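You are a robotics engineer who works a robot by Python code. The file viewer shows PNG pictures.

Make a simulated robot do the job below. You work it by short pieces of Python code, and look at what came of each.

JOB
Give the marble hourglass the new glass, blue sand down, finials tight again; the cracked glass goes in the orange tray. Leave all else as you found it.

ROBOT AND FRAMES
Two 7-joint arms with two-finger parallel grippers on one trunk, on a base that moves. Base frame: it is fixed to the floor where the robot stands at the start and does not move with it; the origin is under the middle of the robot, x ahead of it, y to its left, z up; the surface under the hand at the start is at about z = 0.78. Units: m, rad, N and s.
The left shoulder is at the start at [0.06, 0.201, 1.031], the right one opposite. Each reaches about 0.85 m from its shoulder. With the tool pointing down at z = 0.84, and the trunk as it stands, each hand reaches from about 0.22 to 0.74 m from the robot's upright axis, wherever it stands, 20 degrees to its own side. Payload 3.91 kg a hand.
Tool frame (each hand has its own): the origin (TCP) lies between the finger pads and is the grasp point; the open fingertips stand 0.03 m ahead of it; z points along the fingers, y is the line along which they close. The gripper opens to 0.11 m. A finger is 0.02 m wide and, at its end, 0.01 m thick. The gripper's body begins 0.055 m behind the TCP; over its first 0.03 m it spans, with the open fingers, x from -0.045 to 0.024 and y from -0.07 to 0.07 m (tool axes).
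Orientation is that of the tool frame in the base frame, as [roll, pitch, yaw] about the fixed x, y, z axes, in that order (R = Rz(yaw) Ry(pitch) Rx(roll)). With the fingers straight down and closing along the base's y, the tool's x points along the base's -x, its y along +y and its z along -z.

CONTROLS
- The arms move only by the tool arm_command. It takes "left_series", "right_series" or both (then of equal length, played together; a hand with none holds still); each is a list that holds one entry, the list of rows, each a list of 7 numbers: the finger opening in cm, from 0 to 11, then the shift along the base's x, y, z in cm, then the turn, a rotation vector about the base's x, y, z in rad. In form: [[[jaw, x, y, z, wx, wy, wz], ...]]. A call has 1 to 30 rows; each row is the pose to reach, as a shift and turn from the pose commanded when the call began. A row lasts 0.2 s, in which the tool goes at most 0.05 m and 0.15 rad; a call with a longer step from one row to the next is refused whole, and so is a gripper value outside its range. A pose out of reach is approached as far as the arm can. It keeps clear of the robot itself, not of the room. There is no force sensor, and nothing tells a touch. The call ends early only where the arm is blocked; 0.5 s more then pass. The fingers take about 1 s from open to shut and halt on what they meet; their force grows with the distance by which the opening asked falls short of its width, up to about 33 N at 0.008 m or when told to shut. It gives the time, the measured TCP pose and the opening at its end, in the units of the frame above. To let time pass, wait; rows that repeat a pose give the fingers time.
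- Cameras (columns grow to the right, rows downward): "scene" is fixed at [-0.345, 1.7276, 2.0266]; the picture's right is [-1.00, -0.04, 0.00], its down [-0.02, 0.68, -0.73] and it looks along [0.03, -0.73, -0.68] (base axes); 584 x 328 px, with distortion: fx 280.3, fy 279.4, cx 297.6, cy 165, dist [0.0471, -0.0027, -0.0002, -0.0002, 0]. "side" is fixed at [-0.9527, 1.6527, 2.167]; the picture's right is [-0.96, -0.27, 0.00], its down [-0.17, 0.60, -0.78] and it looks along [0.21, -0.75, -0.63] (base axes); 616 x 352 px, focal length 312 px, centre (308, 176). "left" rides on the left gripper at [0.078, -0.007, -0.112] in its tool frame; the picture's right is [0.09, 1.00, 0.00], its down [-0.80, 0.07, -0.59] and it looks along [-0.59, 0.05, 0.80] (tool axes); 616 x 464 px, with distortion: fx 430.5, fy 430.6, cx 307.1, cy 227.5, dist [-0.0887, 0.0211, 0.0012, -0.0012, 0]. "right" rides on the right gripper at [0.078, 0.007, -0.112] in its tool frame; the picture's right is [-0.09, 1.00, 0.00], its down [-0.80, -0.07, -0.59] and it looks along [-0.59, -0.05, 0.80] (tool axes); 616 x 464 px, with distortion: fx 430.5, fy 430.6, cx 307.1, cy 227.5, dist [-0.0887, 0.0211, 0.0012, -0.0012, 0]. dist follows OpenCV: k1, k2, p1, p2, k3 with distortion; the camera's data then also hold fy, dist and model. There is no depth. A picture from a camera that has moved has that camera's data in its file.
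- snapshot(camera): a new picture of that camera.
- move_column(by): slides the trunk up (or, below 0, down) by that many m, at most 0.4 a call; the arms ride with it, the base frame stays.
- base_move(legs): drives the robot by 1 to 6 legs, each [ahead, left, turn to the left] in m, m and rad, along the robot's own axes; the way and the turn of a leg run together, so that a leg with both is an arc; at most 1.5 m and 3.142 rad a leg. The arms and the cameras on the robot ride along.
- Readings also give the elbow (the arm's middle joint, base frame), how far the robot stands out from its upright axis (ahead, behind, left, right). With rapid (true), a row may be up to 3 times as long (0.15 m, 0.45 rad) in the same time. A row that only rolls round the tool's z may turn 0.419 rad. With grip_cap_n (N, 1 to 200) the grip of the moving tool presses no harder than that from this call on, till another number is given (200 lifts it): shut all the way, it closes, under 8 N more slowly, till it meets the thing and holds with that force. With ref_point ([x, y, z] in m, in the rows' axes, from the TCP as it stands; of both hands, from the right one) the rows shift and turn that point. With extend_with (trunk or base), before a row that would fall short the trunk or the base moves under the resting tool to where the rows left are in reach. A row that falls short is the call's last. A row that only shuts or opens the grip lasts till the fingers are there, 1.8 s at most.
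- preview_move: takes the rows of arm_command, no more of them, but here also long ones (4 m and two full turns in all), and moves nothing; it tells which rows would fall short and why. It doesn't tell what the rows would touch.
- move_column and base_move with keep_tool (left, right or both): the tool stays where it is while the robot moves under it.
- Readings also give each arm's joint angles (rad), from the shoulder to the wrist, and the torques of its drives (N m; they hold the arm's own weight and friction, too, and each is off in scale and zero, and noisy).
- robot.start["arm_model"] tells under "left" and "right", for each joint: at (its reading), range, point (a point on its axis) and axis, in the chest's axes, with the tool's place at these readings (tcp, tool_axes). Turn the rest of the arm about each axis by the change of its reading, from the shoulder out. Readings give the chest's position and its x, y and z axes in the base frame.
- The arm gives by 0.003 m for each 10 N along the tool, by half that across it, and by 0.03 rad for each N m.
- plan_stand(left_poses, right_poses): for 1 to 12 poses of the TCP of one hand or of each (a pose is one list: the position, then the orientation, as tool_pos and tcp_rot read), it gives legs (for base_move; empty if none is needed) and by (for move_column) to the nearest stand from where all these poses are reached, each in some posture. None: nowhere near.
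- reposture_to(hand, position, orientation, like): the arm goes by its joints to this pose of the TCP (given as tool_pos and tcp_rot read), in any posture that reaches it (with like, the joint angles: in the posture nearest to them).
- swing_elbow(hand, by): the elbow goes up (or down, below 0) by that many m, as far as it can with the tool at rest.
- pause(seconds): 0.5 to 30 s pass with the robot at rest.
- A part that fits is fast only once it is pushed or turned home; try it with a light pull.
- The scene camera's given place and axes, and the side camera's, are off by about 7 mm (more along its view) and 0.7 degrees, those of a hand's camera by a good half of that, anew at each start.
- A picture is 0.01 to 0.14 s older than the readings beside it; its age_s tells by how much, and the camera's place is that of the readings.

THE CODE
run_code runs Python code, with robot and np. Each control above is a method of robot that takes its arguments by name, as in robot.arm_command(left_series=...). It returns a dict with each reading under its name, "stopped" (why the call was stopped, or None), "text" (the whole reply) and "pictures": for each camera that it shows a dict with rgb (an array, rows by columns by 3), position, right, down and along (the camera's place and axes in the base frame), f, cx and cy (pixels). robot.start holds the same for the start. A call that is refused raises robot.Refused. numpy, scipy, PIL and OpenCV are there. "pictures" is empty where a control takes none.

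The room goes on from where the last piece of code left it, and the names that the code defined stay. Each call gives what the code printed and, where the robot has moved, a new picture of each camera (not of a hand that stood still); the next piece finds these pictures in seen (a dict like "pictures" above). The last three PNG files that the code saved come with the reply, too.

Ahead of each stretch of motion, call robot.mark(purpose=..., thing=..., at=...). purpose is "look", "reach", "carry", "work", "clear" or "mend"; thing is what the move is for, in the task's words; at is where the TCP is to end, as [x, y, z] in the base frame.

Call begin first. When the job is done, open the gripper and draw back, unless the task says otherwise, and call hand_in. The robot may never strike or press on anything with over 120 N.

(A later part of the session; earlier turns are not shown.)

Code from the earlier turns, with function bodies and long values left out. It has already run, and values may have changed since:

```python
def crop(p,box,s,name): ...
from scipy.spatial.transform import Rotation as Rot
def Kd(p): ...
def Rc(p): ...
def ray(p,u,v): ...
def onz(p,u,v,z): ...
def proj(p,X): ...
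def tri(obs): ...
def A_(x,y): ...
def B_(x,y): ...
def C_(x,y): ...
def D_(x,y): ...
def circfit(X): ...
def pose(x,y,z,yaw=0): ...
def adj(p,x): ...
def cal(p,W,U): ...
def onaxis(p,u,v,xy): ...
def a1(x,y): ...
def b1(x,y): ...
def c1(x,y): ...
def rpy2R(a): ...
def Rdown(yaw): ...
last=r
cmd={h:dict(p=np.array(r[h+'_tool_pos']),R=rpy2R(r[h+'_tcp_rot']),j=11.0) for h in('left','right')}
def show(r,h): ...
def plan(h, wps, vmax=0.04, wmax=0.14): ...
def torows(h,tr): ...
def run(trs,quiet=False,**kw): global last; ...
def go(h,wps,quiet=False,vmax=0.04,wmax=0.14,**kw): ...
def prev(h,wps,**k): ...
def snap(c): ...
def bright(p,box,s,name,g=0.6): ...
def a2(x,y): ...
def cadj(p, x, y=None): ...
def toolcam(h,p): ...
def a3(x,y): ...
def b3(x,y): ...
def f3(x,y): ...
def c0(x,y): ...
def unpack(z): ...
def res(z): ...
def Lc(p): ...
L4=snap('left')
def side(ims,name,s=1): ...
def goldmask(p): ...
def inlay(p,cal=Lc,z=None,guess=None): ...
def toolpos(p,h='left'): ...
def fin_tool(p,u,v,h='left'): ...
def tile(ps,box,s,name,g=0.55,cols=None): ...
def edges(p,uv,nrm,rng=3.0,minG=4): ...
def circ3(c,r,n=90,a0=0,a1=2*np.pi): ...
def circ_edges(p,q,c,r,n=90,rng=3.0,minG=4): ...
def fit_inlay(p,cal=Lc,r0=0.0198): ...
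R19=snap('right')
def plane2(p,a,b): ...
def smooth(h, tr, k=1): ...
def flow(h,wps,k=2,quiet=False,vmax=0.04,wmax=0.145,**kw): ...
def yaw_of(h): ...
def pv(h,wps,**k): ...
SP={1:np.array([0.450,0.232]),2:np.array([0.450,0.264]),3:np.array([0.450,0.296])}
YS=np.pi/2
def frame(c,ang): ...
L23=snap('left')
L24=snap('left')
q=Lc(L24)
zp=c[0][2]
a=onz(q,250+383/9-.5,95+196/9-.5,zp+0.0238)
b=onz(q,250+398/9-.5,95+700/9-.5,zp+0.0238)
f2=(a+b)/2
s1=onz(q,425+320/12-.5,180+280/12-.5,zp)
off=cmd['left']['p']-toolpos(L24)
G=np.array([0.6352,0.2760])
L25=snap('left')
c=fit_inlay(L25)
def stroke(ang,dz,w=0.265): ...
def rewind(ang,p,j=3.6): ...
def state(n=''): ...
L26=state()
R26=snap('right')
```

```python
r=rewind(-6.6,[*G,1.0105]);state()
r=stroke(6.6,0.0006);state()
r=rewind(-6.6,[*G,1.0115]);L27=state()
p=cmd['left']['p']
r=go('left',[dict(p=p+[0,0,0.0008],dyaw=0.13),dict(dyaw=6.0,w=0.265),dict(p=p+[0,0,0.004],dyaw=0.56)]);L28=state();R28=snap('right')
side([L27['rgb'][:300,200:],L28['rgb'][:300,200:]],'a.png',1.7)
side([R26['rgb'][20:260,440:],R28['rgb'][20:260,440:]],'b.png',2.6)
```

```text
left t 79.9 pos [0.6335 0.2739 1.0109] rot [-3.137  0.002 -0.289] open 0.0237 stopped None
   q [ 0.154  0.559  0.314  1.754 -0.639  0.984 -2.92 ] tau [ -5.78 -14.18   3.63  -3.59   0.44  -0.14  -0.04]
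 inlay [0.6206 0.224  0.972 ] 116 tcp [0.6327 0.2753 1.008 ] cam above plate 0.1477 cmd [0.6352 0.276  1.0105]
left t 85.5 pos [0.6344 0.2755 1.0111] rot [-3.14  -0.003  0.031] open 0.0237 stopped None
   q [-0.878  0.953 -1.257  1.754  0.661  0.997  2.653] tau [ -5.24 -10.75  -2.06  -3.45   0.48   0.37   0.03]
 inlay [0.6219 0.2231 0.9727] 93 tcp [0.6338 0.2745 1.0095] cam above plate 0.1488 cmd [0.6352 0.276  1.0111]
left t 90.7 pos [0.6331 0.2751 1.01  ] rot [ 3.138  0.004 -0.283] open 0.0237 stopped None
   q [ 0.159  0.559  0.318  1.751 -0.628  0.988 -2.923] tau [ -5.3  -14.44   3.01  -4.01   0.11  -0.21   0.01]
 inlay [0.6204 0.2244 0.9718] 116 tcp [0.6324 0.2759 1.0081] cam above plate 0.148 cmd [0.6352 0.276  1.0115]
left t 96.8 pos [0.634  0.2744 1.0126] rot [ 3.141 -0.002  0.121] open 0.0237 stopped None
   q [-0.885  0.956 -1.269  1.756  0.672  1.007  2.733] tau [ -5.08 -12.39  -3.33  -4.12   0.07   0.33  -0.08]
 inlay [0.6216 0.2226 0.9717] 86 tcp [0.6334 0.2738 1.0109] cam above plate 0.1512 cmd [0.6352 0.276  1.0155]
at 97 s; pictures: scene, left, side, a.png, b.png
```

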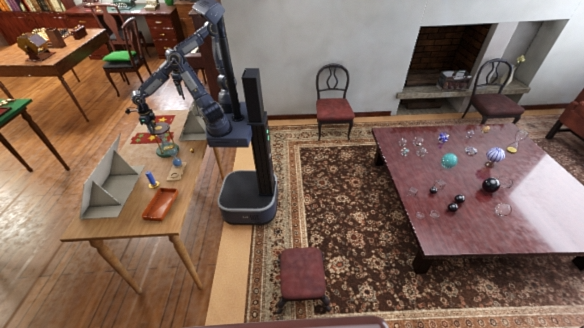

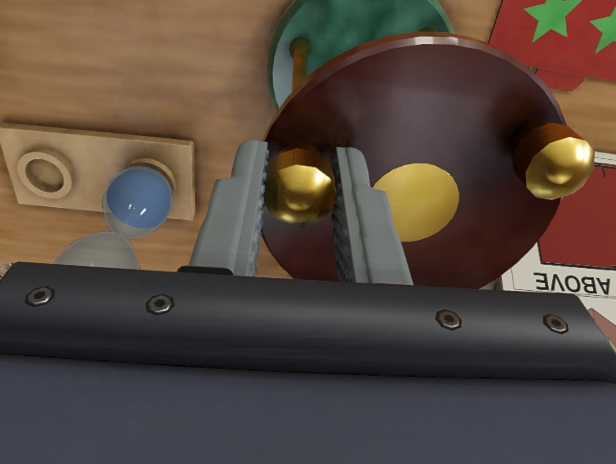

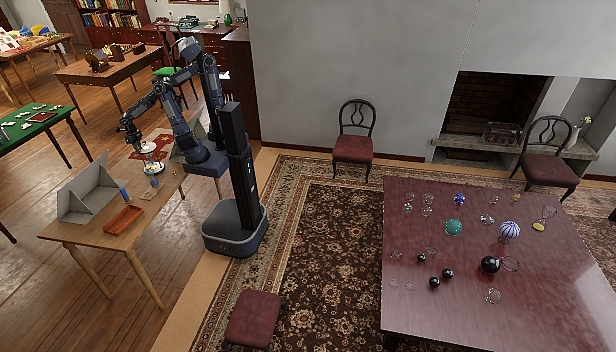

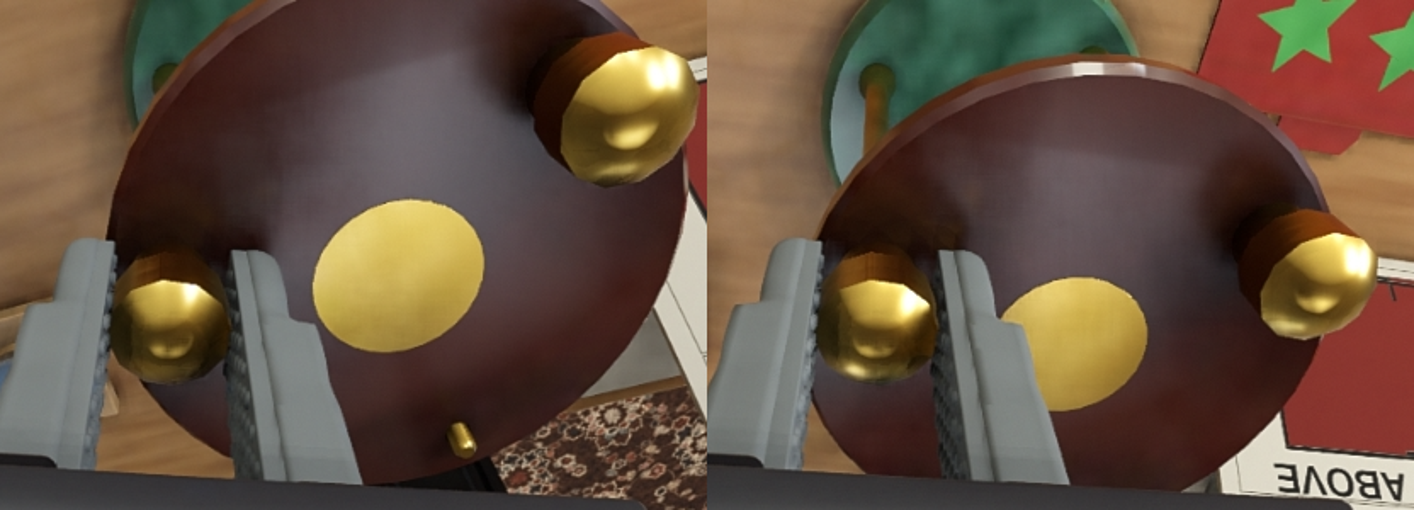

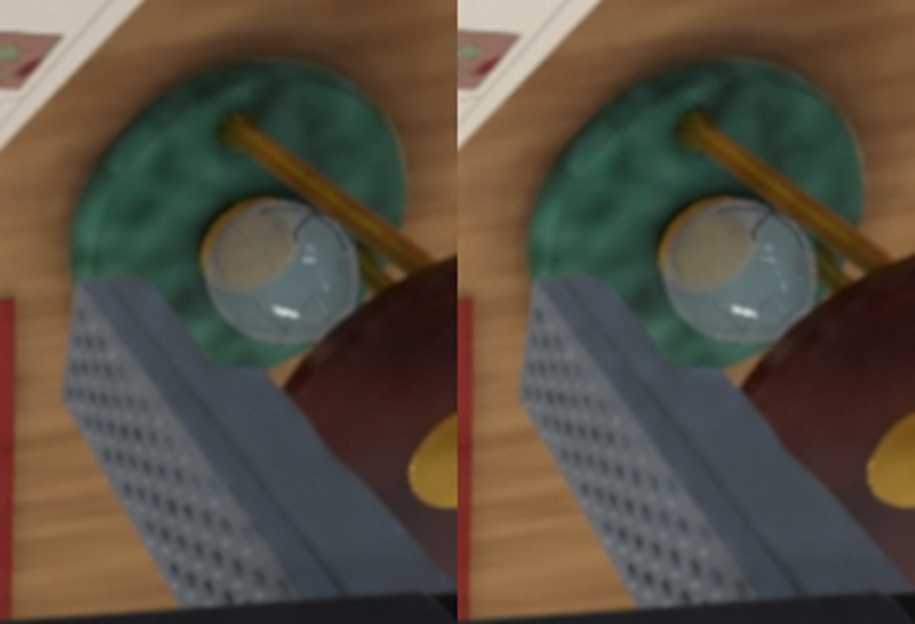

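```python
def above():
    p=snap('left');c=fit_inlay(p);return Lc(p)['position'][2]-c[0][2],c[0],p
h0=above()[0]
r=go('left',[dict(p=[*G,1.0205],n=2)]);h1,c1_,L29=above();print(h0,h1,c1_)
if h1-h0>0.0035:
    robot.mark(purpose='carry',thing='second finial',at=[*SP[2],0.811])
    wps=[dict(p=[*G,1.055],n=2),dict(p=[0.47,0.266,1.055],dyaw=-1.4),dict(p=[0.45,0.264,0.98],dyaw=YS-3.26+1.4),dict(p=[*SP[2],0.84]),dict(p=[*SP[2],0.82],n=2),dict(p=[*SP[2],0.8115],n=2)]
    t=plan('left',wps);print('end yaw',(t[-1][2]*Rdown(0).inv()).as_rotvec())
    r=flow('left',wps);L30=snap('left')
```

```text
left t 97.5 pos [0.6344 0.2748 1.0185] rot [3.139 0.    0.118] open 0.0237 stopped None
   q [-0.89   0.949 -1.276  1.747  0.661  1.023  2.737] tau [ -4.85 -12.47  -4.19  -4.51  -0.11  -0.03  -0.02]
0.15105411619372577 0.15623384739714075 [0.6215 0.2229 0.9728]
end yaw [-0.     -0.      1.5716]
left t 102.2 pos [0.449  0.2626 0.811 ] rot [-3.14   0.001 -1.569] open 0.0237 stopped None
   q [-0.223  0.99  -0.346  2.354  0.337 -0.19   1.271] tau [ -3.83 -11.14  -0.12   1.01  -0.07  -0.18  -0.03]
at 102 s; pictures: scene, left, side
```

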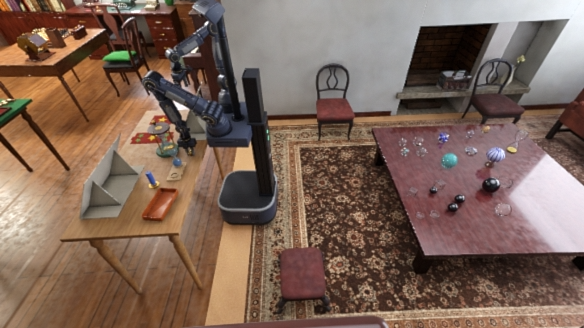

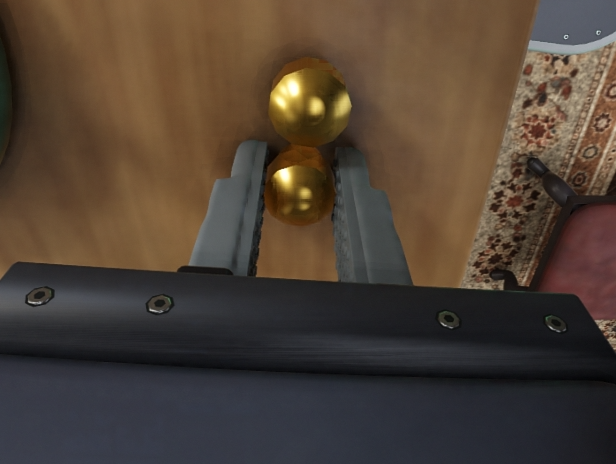

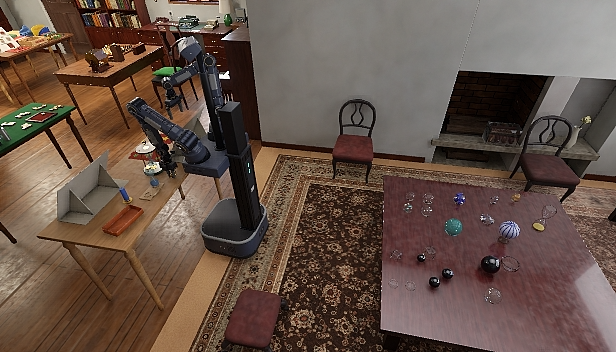

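```python
CEN=np.array([0.621,0.2232]);F=frame(CEN,np.radians(196.6));print(F)
robot.mark(purpose='clear',thing='second finial',at=[*SP[2],0.87])
r=go('left',[dict(j=3.8),dict(p=[*SP[2],0.85],n=2)])
L31=snap('left')
G=F[3]+[0.0018,0.0012]
robot.mark(purpose='reach',thing='third finial',at=[*G,1.008])
wps=[dict(p=[0.452,0.262,0.90],n=2),dict(p=[0.46,0.25,1.03],dyaw=-1.5),dict(p=[0.55,0.225,1.07],dyaw=-1.45),dict(p=[*G,1.06],dyaw=-1.65),dict(p=[*G,1.045],dyaw=-0.55)]
r=flow('left',wps,wmax=0.3,rapid=True)
L32=snap('left')
side([L31['rgb'][:300,100:520],L32['rgb'][:300,100:520]],'a.png',1.7);bright(L32,(250,95,340,185),9,'b.png',0.7)
```

```text
{1: array([0.5705, 0.2081]), 2: array([0.6332, 0.2745]), 3: array([0.6593, 0.187 ])}
left t 104.5 pos [0.4482 0.2631 0.8484] rot [ 3.141  0.001 -1.569] open 0.0373 stopped None
   q [-0.342  0.86  -0.433  2.402  0.363 -0.075  1.257] tau [ -3.66 -11.02  -0.18   0.2   -0.13  -0.16  -0.08]
left t 109.4 pos [0.6598 0.1869 1.0453] rot [ 3.141  0.004 -0.433] open 0.0373 stopped None
   q [-0.161  0.641  0.182  1.578 -0.508  1.091 -2.991] tau [ -5.38 -15.18   2.29  -4.95  -0.06  -0.02   0.  ]
at 109 s; pictures: scene, left, side, a.png, b.png
```

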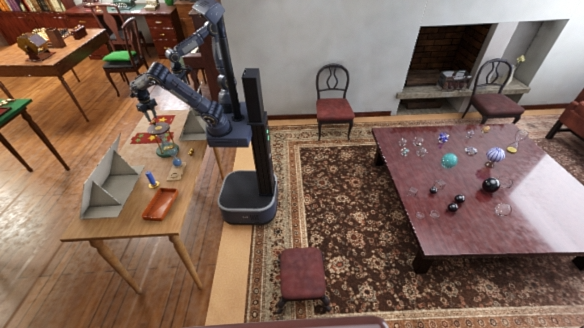

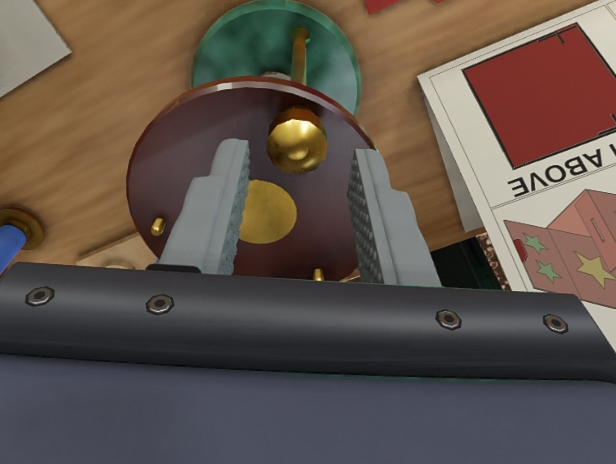

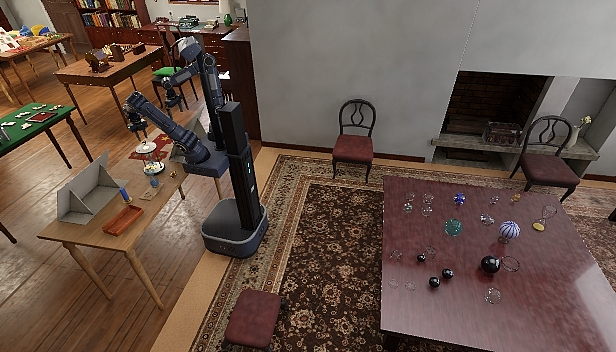

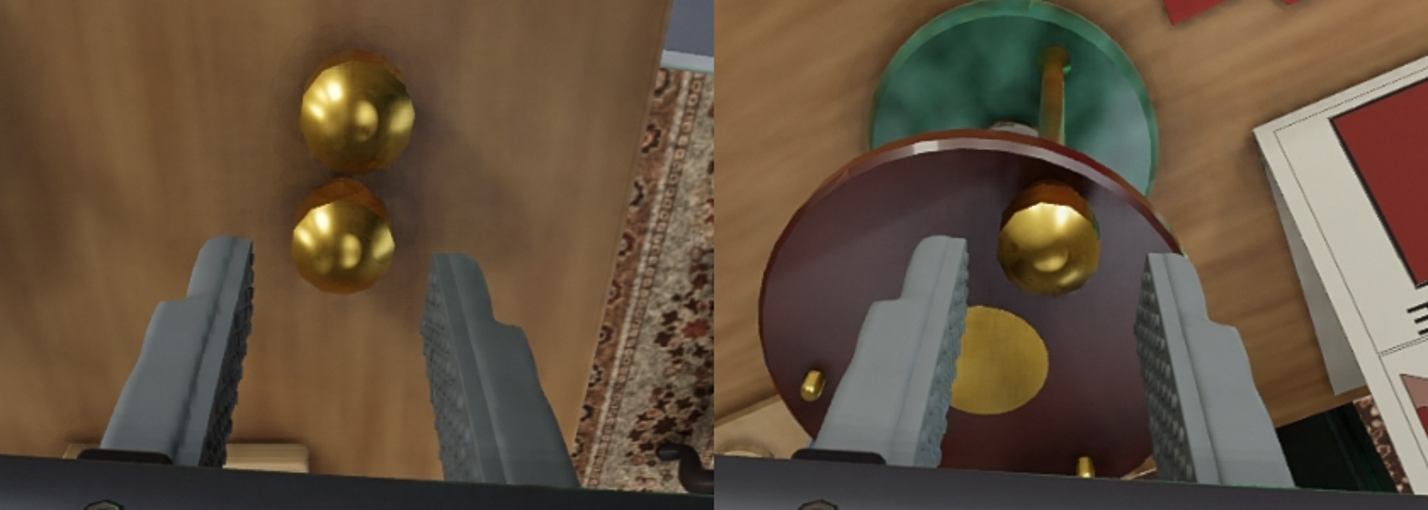

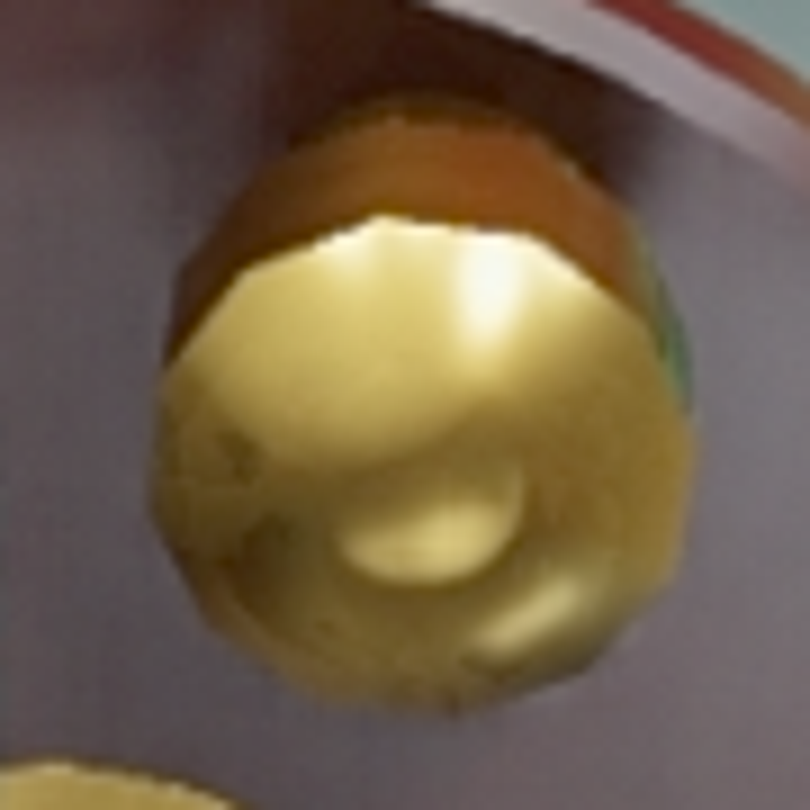

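```python
q=Lc(L32);c=fit_inlay(L32);print(c);zp=toolpos(L32)[2]-(1.0415-0.9717)
a=onz(q,250+385/9-.5,95+216/9-.5,zp+0.0238);b=onz(q,250+455/9-.5,95+715/9-.5,zp+0.0238);f3_=(a+b)/2;print('f3',f3_,zp,np.linalg.norm(a-b))
off=cmd['left']['p']-toolpos(L32);G=f3_[:2]+off[:2];print(off,G)
assert np.linalg.norm(G-cmd['left']['p'][:2])<0.004
r=go('left',[dict(p=[*G,1.0095],dyaw=0.05,n=3),dict(j=0)])
L33=state()
robot.mark(purpose='work',thing='third finial',at=[*G,1.011])
r=stroke(6.6,0.0006);L34=state();R34=snap('right')
tile([L4,L33,L34],(250,110,350,235),4.5,'a.png')
side([R28['rgb'][20:260,440:],R34['rgb'][20:260,440:]],'b.png',2.6)
```

```text
(array([0.6221, 0.2227, 0.9731]), 86, np.float64(2.8901941768346036))
f3 [0.661  0.1865 0.9969] 0.97313853112 0.024768318762645476
[0.0015 0.0025 0.0021] [0.6624 0.1891]
left t 111.1 pos [0.6598 0.187  1.0076] rot [ 3.14   0.003 -0.385] open 0.0235 stopped None
   q [-0.106  0.703  0.215  1.607 -0.572  1.014 -2.901] tau [ -4.79 -16.     2.2   -4.68  -0.2   -0.06  -0.09]
numpy/_core/_methods.py:222: RuntimeWarning: Degrees of freedom <= 0 for slice
  ret = _var(a, axis=axis, dtype=dtype, out=out, ddof=ddof,
numpy/_core/_methods.py:180: RuntimeWarning: invalid value encountered in divide
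  arrmean = um.true_divide(arrmean, div, out=arrmean,
numpy/_core/_methods.py:214: RuntimeWarning: invalid value encountered in scalar divide
  ret = ret.dtype.type(ret / rcount)
 inlay [0.5429 0.1996 0.9725] 0 tcp [0.6604 0.1874 1.0044] cam above plate 0.1435 cmd [0.6624 0.1891 1.0095]
left t 116.8 pos [0.6619 0.1876 1.0078] rot [-3.141 -0.006 -0.073] open 0.0235 stopped None
   q [-0.988  1.138 -1.276  1.616  0.803  1.115  2.688] tau [ -5.36 -14.24  -5.03  -3.82  -0.26   0.24   0.04]
 inlay [0.7295 0.2061 1.1201] 2 tcp [0.6594 0.188  1.0078] cam above plate -0.0 cmd [0.6624 0.1891 1.0101]
at 117 s; pictures: scene, left, side, a.png, b.png
```

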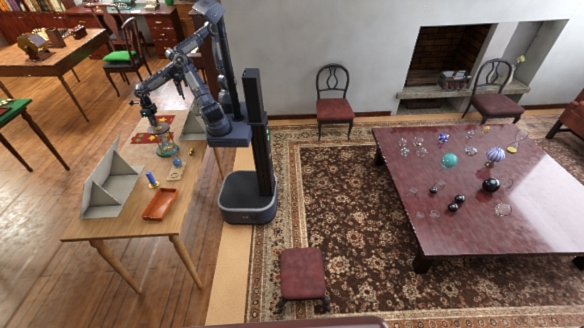

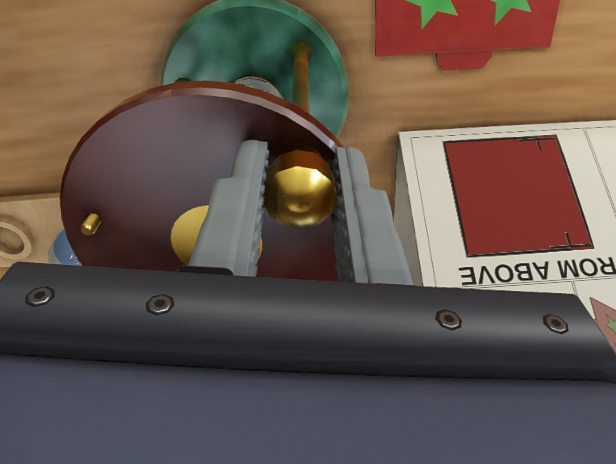

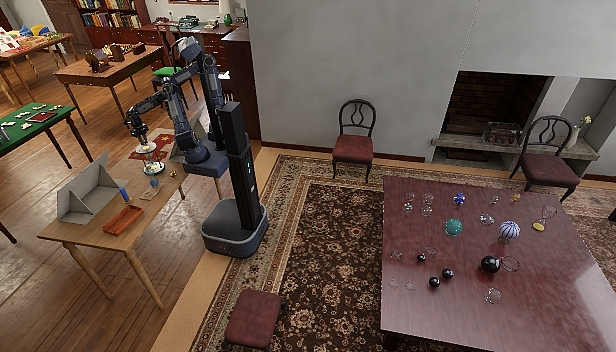

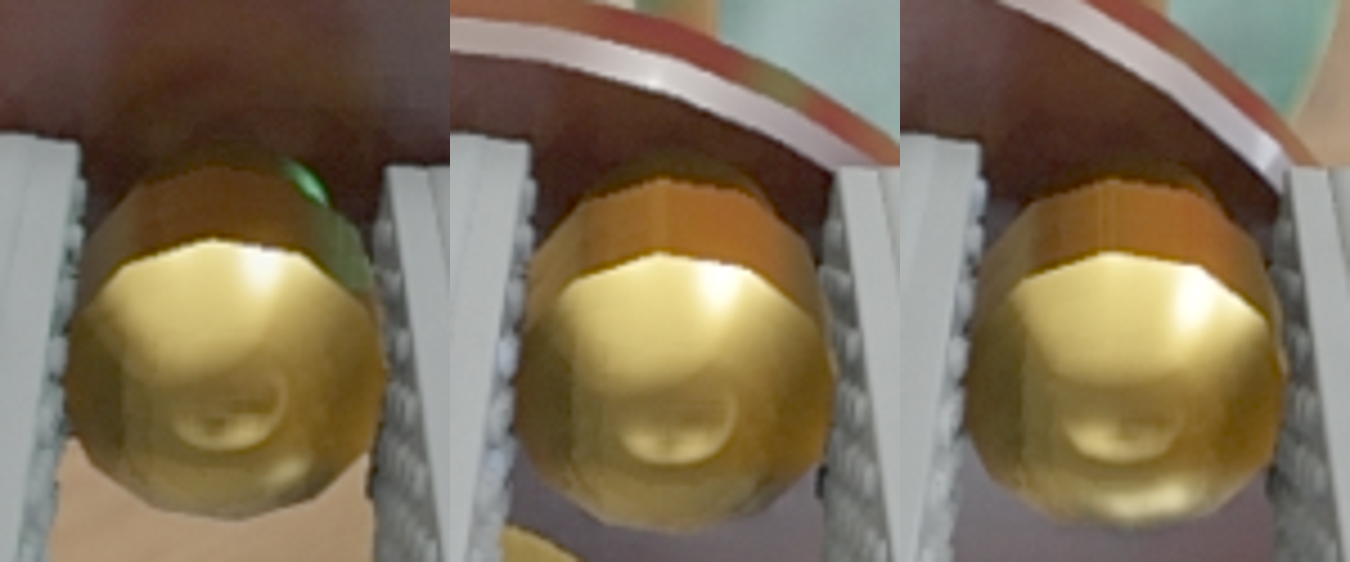

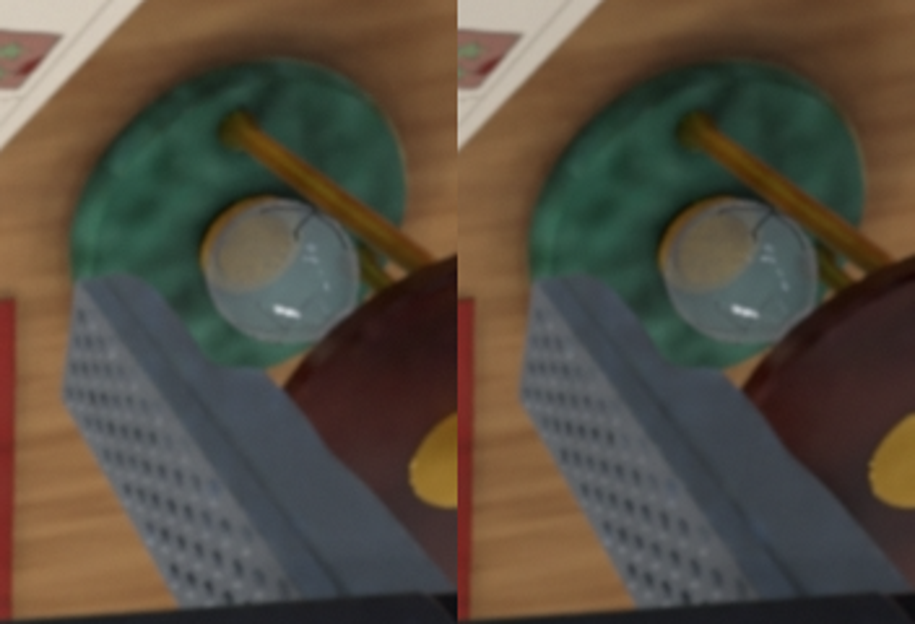

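```python
r=rewind(-6.6,[*G,1.0112])
r=stroke(6.6,0.0006)
r=rewind(-6.6,[*G,1.0122]);L35=snap('left')
p=cmd['left']['p']
r=go('left',[dict(p=p+[0,0,0.0008],dyaw=0.13),dict(dyaw=6.0,w=0.265),dict(p=p+[0,0,0.004],dyaw=0.56)]);L36=snap('left');R36=snap('right')
r=go('left',[dict(p=p+[0,0,0.008],n=2)]);L37=snap('left');R37=snap('right')
side([L36['rgb'][:300,30:400],L37['rgb'][:300,30:400]],'a.png',1.9)
side([R34['rgb'][20:260,440:],R36['rgb'][20:260,440:],R37['rgb'][20:260,440:]],'b.png',2.6)
```

```text
left t 121.9 pos [0.6605 0.1872 1.0106] rot [ 3.141  0.002 -0.391] open 0.0235 stopped None
   q [-0.093  0.7    0.239  1.606 -0.586  1.028 -2.896] tau [ -4.64 -15.53   2.04  -4.87  -0.25   0.09  -0.06]
left t 127.7 pos [0.6614 0.1876 1.0122] rot [-3.141  0.001 -0.06 ] open 0.0235 stopped None
   q [-0.991  1.147 -1.292  1.607  0.81   1.136  2.697] tau [ -5.29 -13.41  -3.19  -3.28   0.37   0.3   -0.08]
left t 133.0 pos [0.6615 0.1882 1.0097] rot [-3.138  0.002 -0.391] open 0.0238 stopped None
   q [-0.098  0.7    0.236  1.607 -0.588  1.025 -2.894] tau [ -5.64 -15.68   2.74  -4.37   0.03  -0.14  -0.02]
left t 139.0 pos [0.6612 0.1867 1.0148] rot [3.141 0.002 0.02 ] open 0.0238 stopped None
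   q [-0.993  1.145 -1.297  1.606  0.81   1.147  2.777] tau [ -4.76 -14.09  -5.17  -3.89   0.     0.33  -0.01]
left t 139.9 pos [0.6595 0.1876 1.0187] rot [3.141 0.003 0.018] open 0.0238 stopped None
   q [-0.997  1.138 -1.304  1.602  0.801  1.157  2.779] tau [ -4.62 -13.9   -4.8   -4.48  -0.03   0.02   0.  ]
at 140 s; pictures: scene, left, side, a.png, b.png
```

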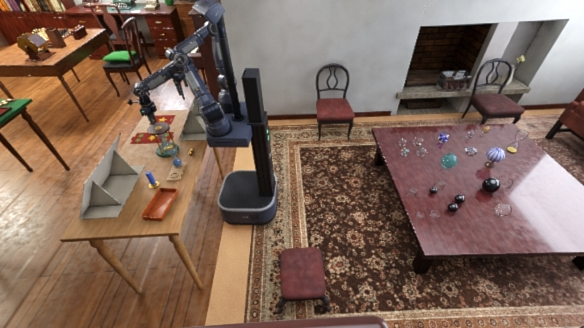

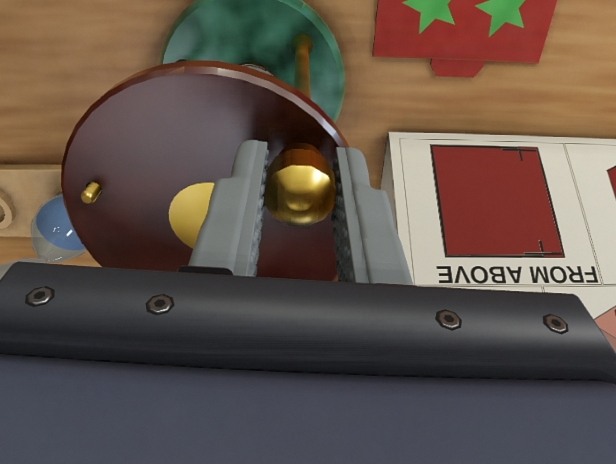

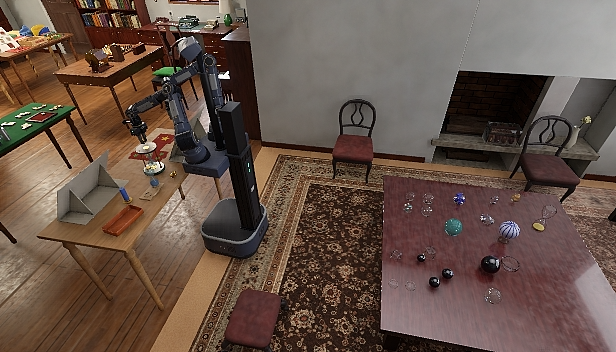

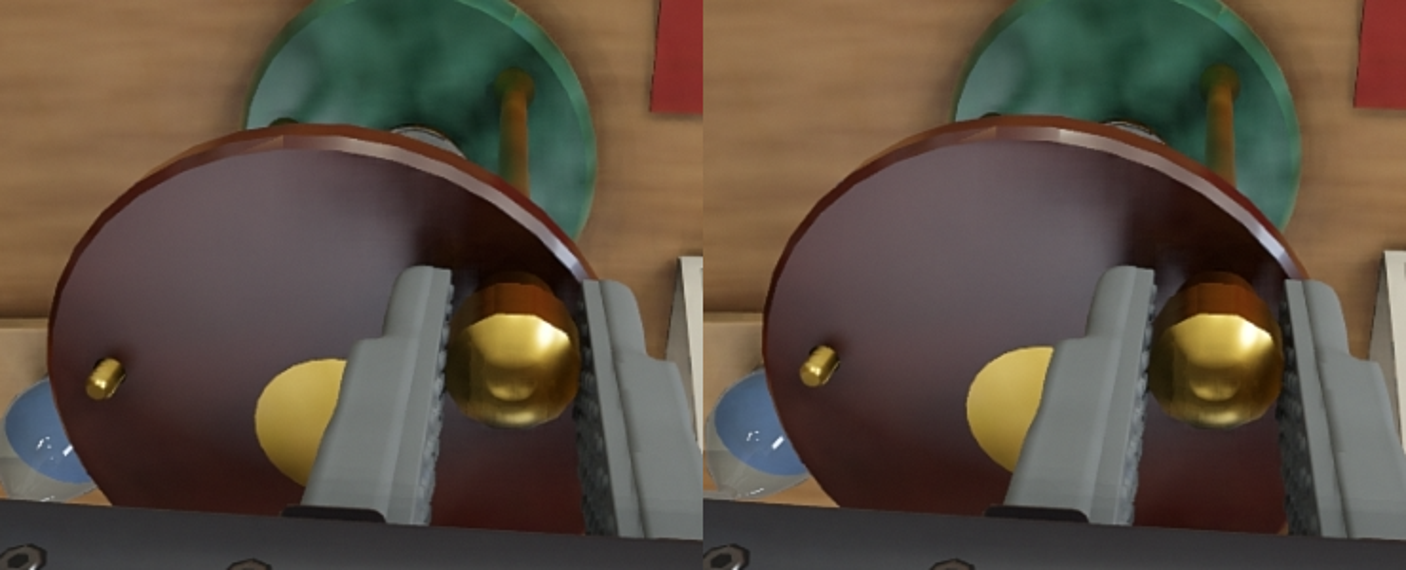

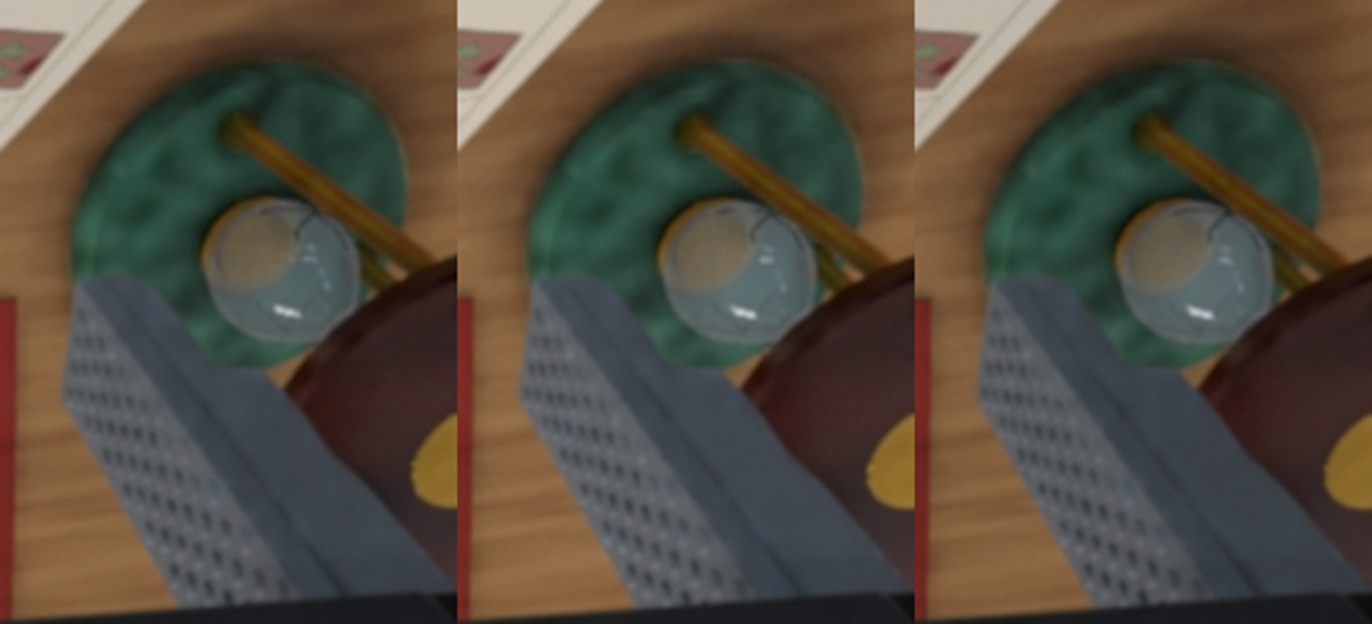

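```python
SP[3]=np.array([0.446,0.297]);YS3=1.2
robot.mark(purpose='carry',thing='third finial',at=[*SP[3],0.812])
y0=yaw_of('left')%(2*np.pi);print(y0)
wps=[dict(p=[*G,1.055],n=2),dict(p=[0.47,0.275,1.055],dyaw=-1.5),dict(p=[0.446,0.295,0.99],dyaw=YS3-y0+1.5),dict(p=[*SP[3],0.845]),dict(p=[*SP[3],0.821],n=2),dict(p=[*SP[3],0.8118],n=2)]
print(pv('left',wps))
r=flow('left',wps);L38=snap('left')
```

```text
3.1615926535897927
every row is in reach
left t 145.2 pos [0.444  0.2957 0.8115] rot [ 3.137 -0.003 -1.943] open 0.0238 stopped None
   q [-0.098  0.942 -0.358  2.363  0.311 -0.194  0.78 ] tau [ -3.52 -10.52   0.04   1.13  -0.15   0.01  -0.07]
at 145 s; pictures: scene, left, side
```

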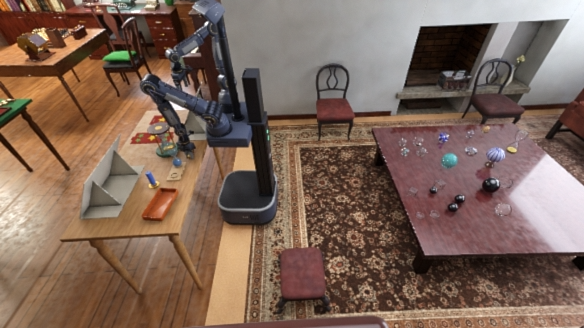

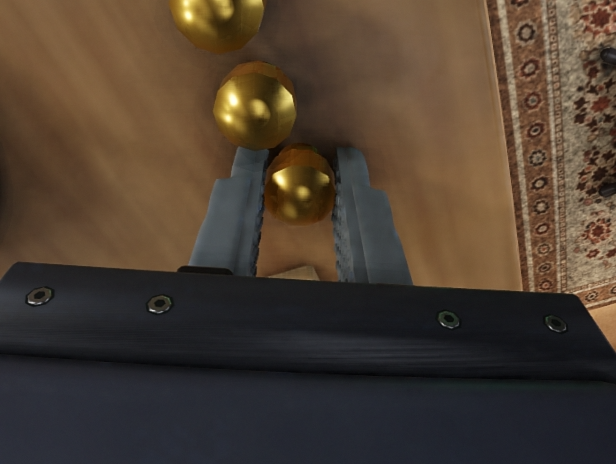

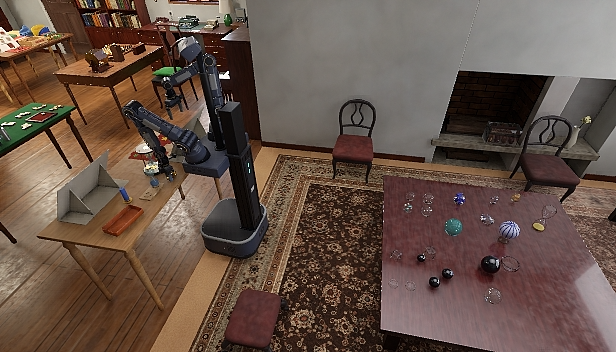

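```python
PHI=np.radians(275);er=np.array([np.cos(PHI),np.sin(PHI),0]);CEN=np.array([0.6213,0.2235])
RH=Rot.from_euler('z',PHI-1.5*np.pi)*Rot.from_euler('x',np.pi/2)*Rdown(0);print(RH.as_matrix())
def Pr(rr,z): return np.array([*CEN,0])+er*rr+[0,0,z]
print(cmd['right']['p'],last['right_tool_pos'],last['right_tcp_rot'])
Rm=Rot.from_euler('x',np.pi/4)*Rdown(0)
wr=[dict(p=[0.59,0.01,1.14],R=Rm,j=7),dict(p=Pr(0.17,1.07),R=RH,j=4.0)]
print(pv('right',wr+[dict(p=Pr(0.14,0.967)),dict(p=Pr(0.07,0.967)),dict(p=Pr(0.07,1.0)),dict(p=Pr(0.26,1.0))]))
```

```text
[[-0.9962  0.     -0.0872]
 [-0.0872  0.      0.9962]
 [ 0.      1.     -0.    ]]
[ 0.4978 -0.0169  1.1451] [0.4981, -0.0195, 1.1465] [-3.139, 0.0, 3.141]
every row is in reach
at 145 s; pictures: scene, side
```

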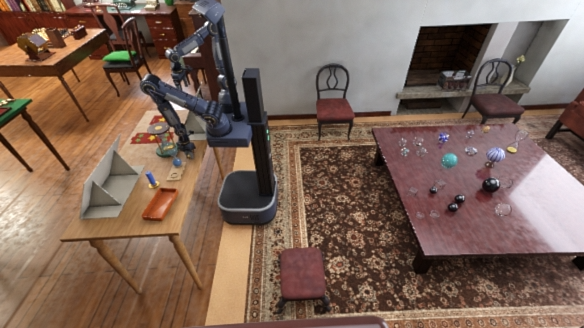

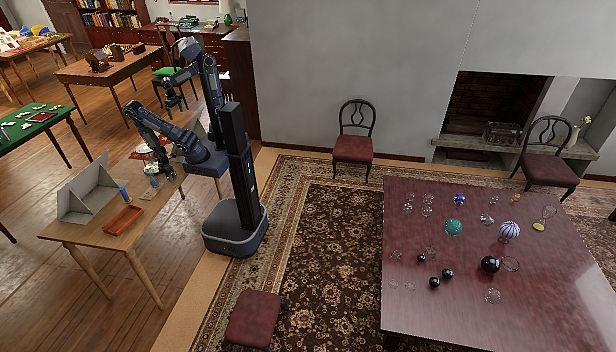

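```python
robot.mark(purpose='clear',thing='third finial',at=[*SP[3],0.85])
r=go('left',[dict(j=3.8),dict(p=[*SP[3],0.85],n=2)]);L39=snap('left')
robot.mark(purpose='reach',thing='top plate (right hand) and cracked glass (left hand)',at=list(Pr(0.07,0.967)))
YG=np.radians(-43.4)
tl=smooth('left',plan('left',[dict(p=[0.448,0.285,0.96]),dict(p=[0.48,0.27,1.07],dyaw=-0.6,j=5),dict(p=[0.607,0.238,1.10],dyaw=YG-YS3+0.6,j=7.2)],wmax=0.145),2)
for w in wr:w['n']=8
tr=smooth('right',plan('right',wr),2);print(len(tl),len(tr))
r=run({'left':tl,'right':tr});print(r['right_elbow'],r['left_elbow'])
L40=snap('left');R40=snap('right')
```

```text
left t 146.8 pos [0.4448 0.2949 0.8475] rot [ 3.137 -0.003 -1.943] open 0.0376 stopped None
   q [-0.222  0.813 -0.449  2.412  0.339 -0.08   0.771] tau [ -3.73 -10.79  -0.68   0.35  -0.06  -0.11  -0.01]
18 16
left t 151.6 pos [0.6055 0.2368 1.0965] rot [-3.138 -0.003  2.386] open 0.0715 stopped None
   q [-0.738  0.435 -0.634  1.747 -0.106  1.08  -0.559] tau [-3.85 -9.17 -0.25 -5.5  -0.07 -0.05 -0.02]
right t 151.6 pos [0.6354 0.0528 1.0696] rot [ 1.577 -0.003 -3.055] open 0.0402 stopped None
   q [ 0.274  0.885  0.246  1.691  1.08   1.241 -0.906] tau [ -5.82 -14.38   3.94  -3.58   0.57   0.76  -0.17]
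[0.4616, -0.2668, 1.3054] [0.3147, 0.2928, 1.4488]
at 152 s; pictures: scene, right, left, side
```

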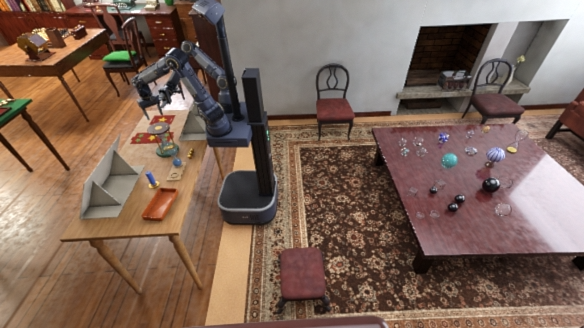

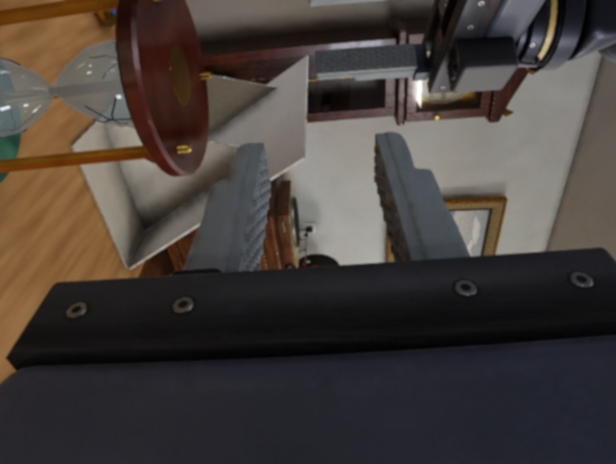

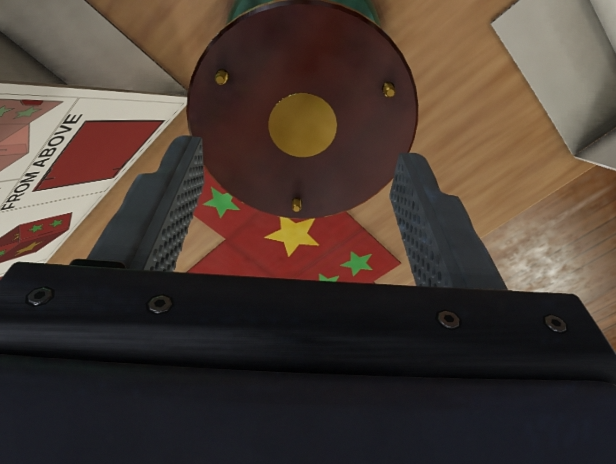

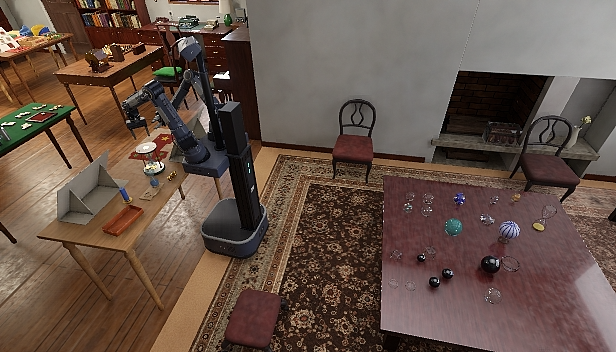

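```python
r=go('right',[dict(p=Pr(0.15,1.0)),dict(p=Pr(0.125,0.968),n=2)]);print(r['right_elbow'])
R41=snap('right');L41=snap('left')
bright(R41,(0,0,460,290),3,'a.png',0.7);bright(L41,(170,0,440,230),5,'b.png',0.6)
```

```text
right t 153.0 pos [0.6302 0.0988 0.9699] rot [ 1.577 -0.001 -3.055] open 0.0402 stopped None
   q [ 0.248  1.173  0.234  1.602  1.103  1.147 -1.091] tau [ -5.76 -15.05   4.08  -1.8    0.34   0.89  -0.1 ]
[0.5116, -0.2433, 1.2309]
at 153 s; pictures: scene, right, side, a.png, b.png
```

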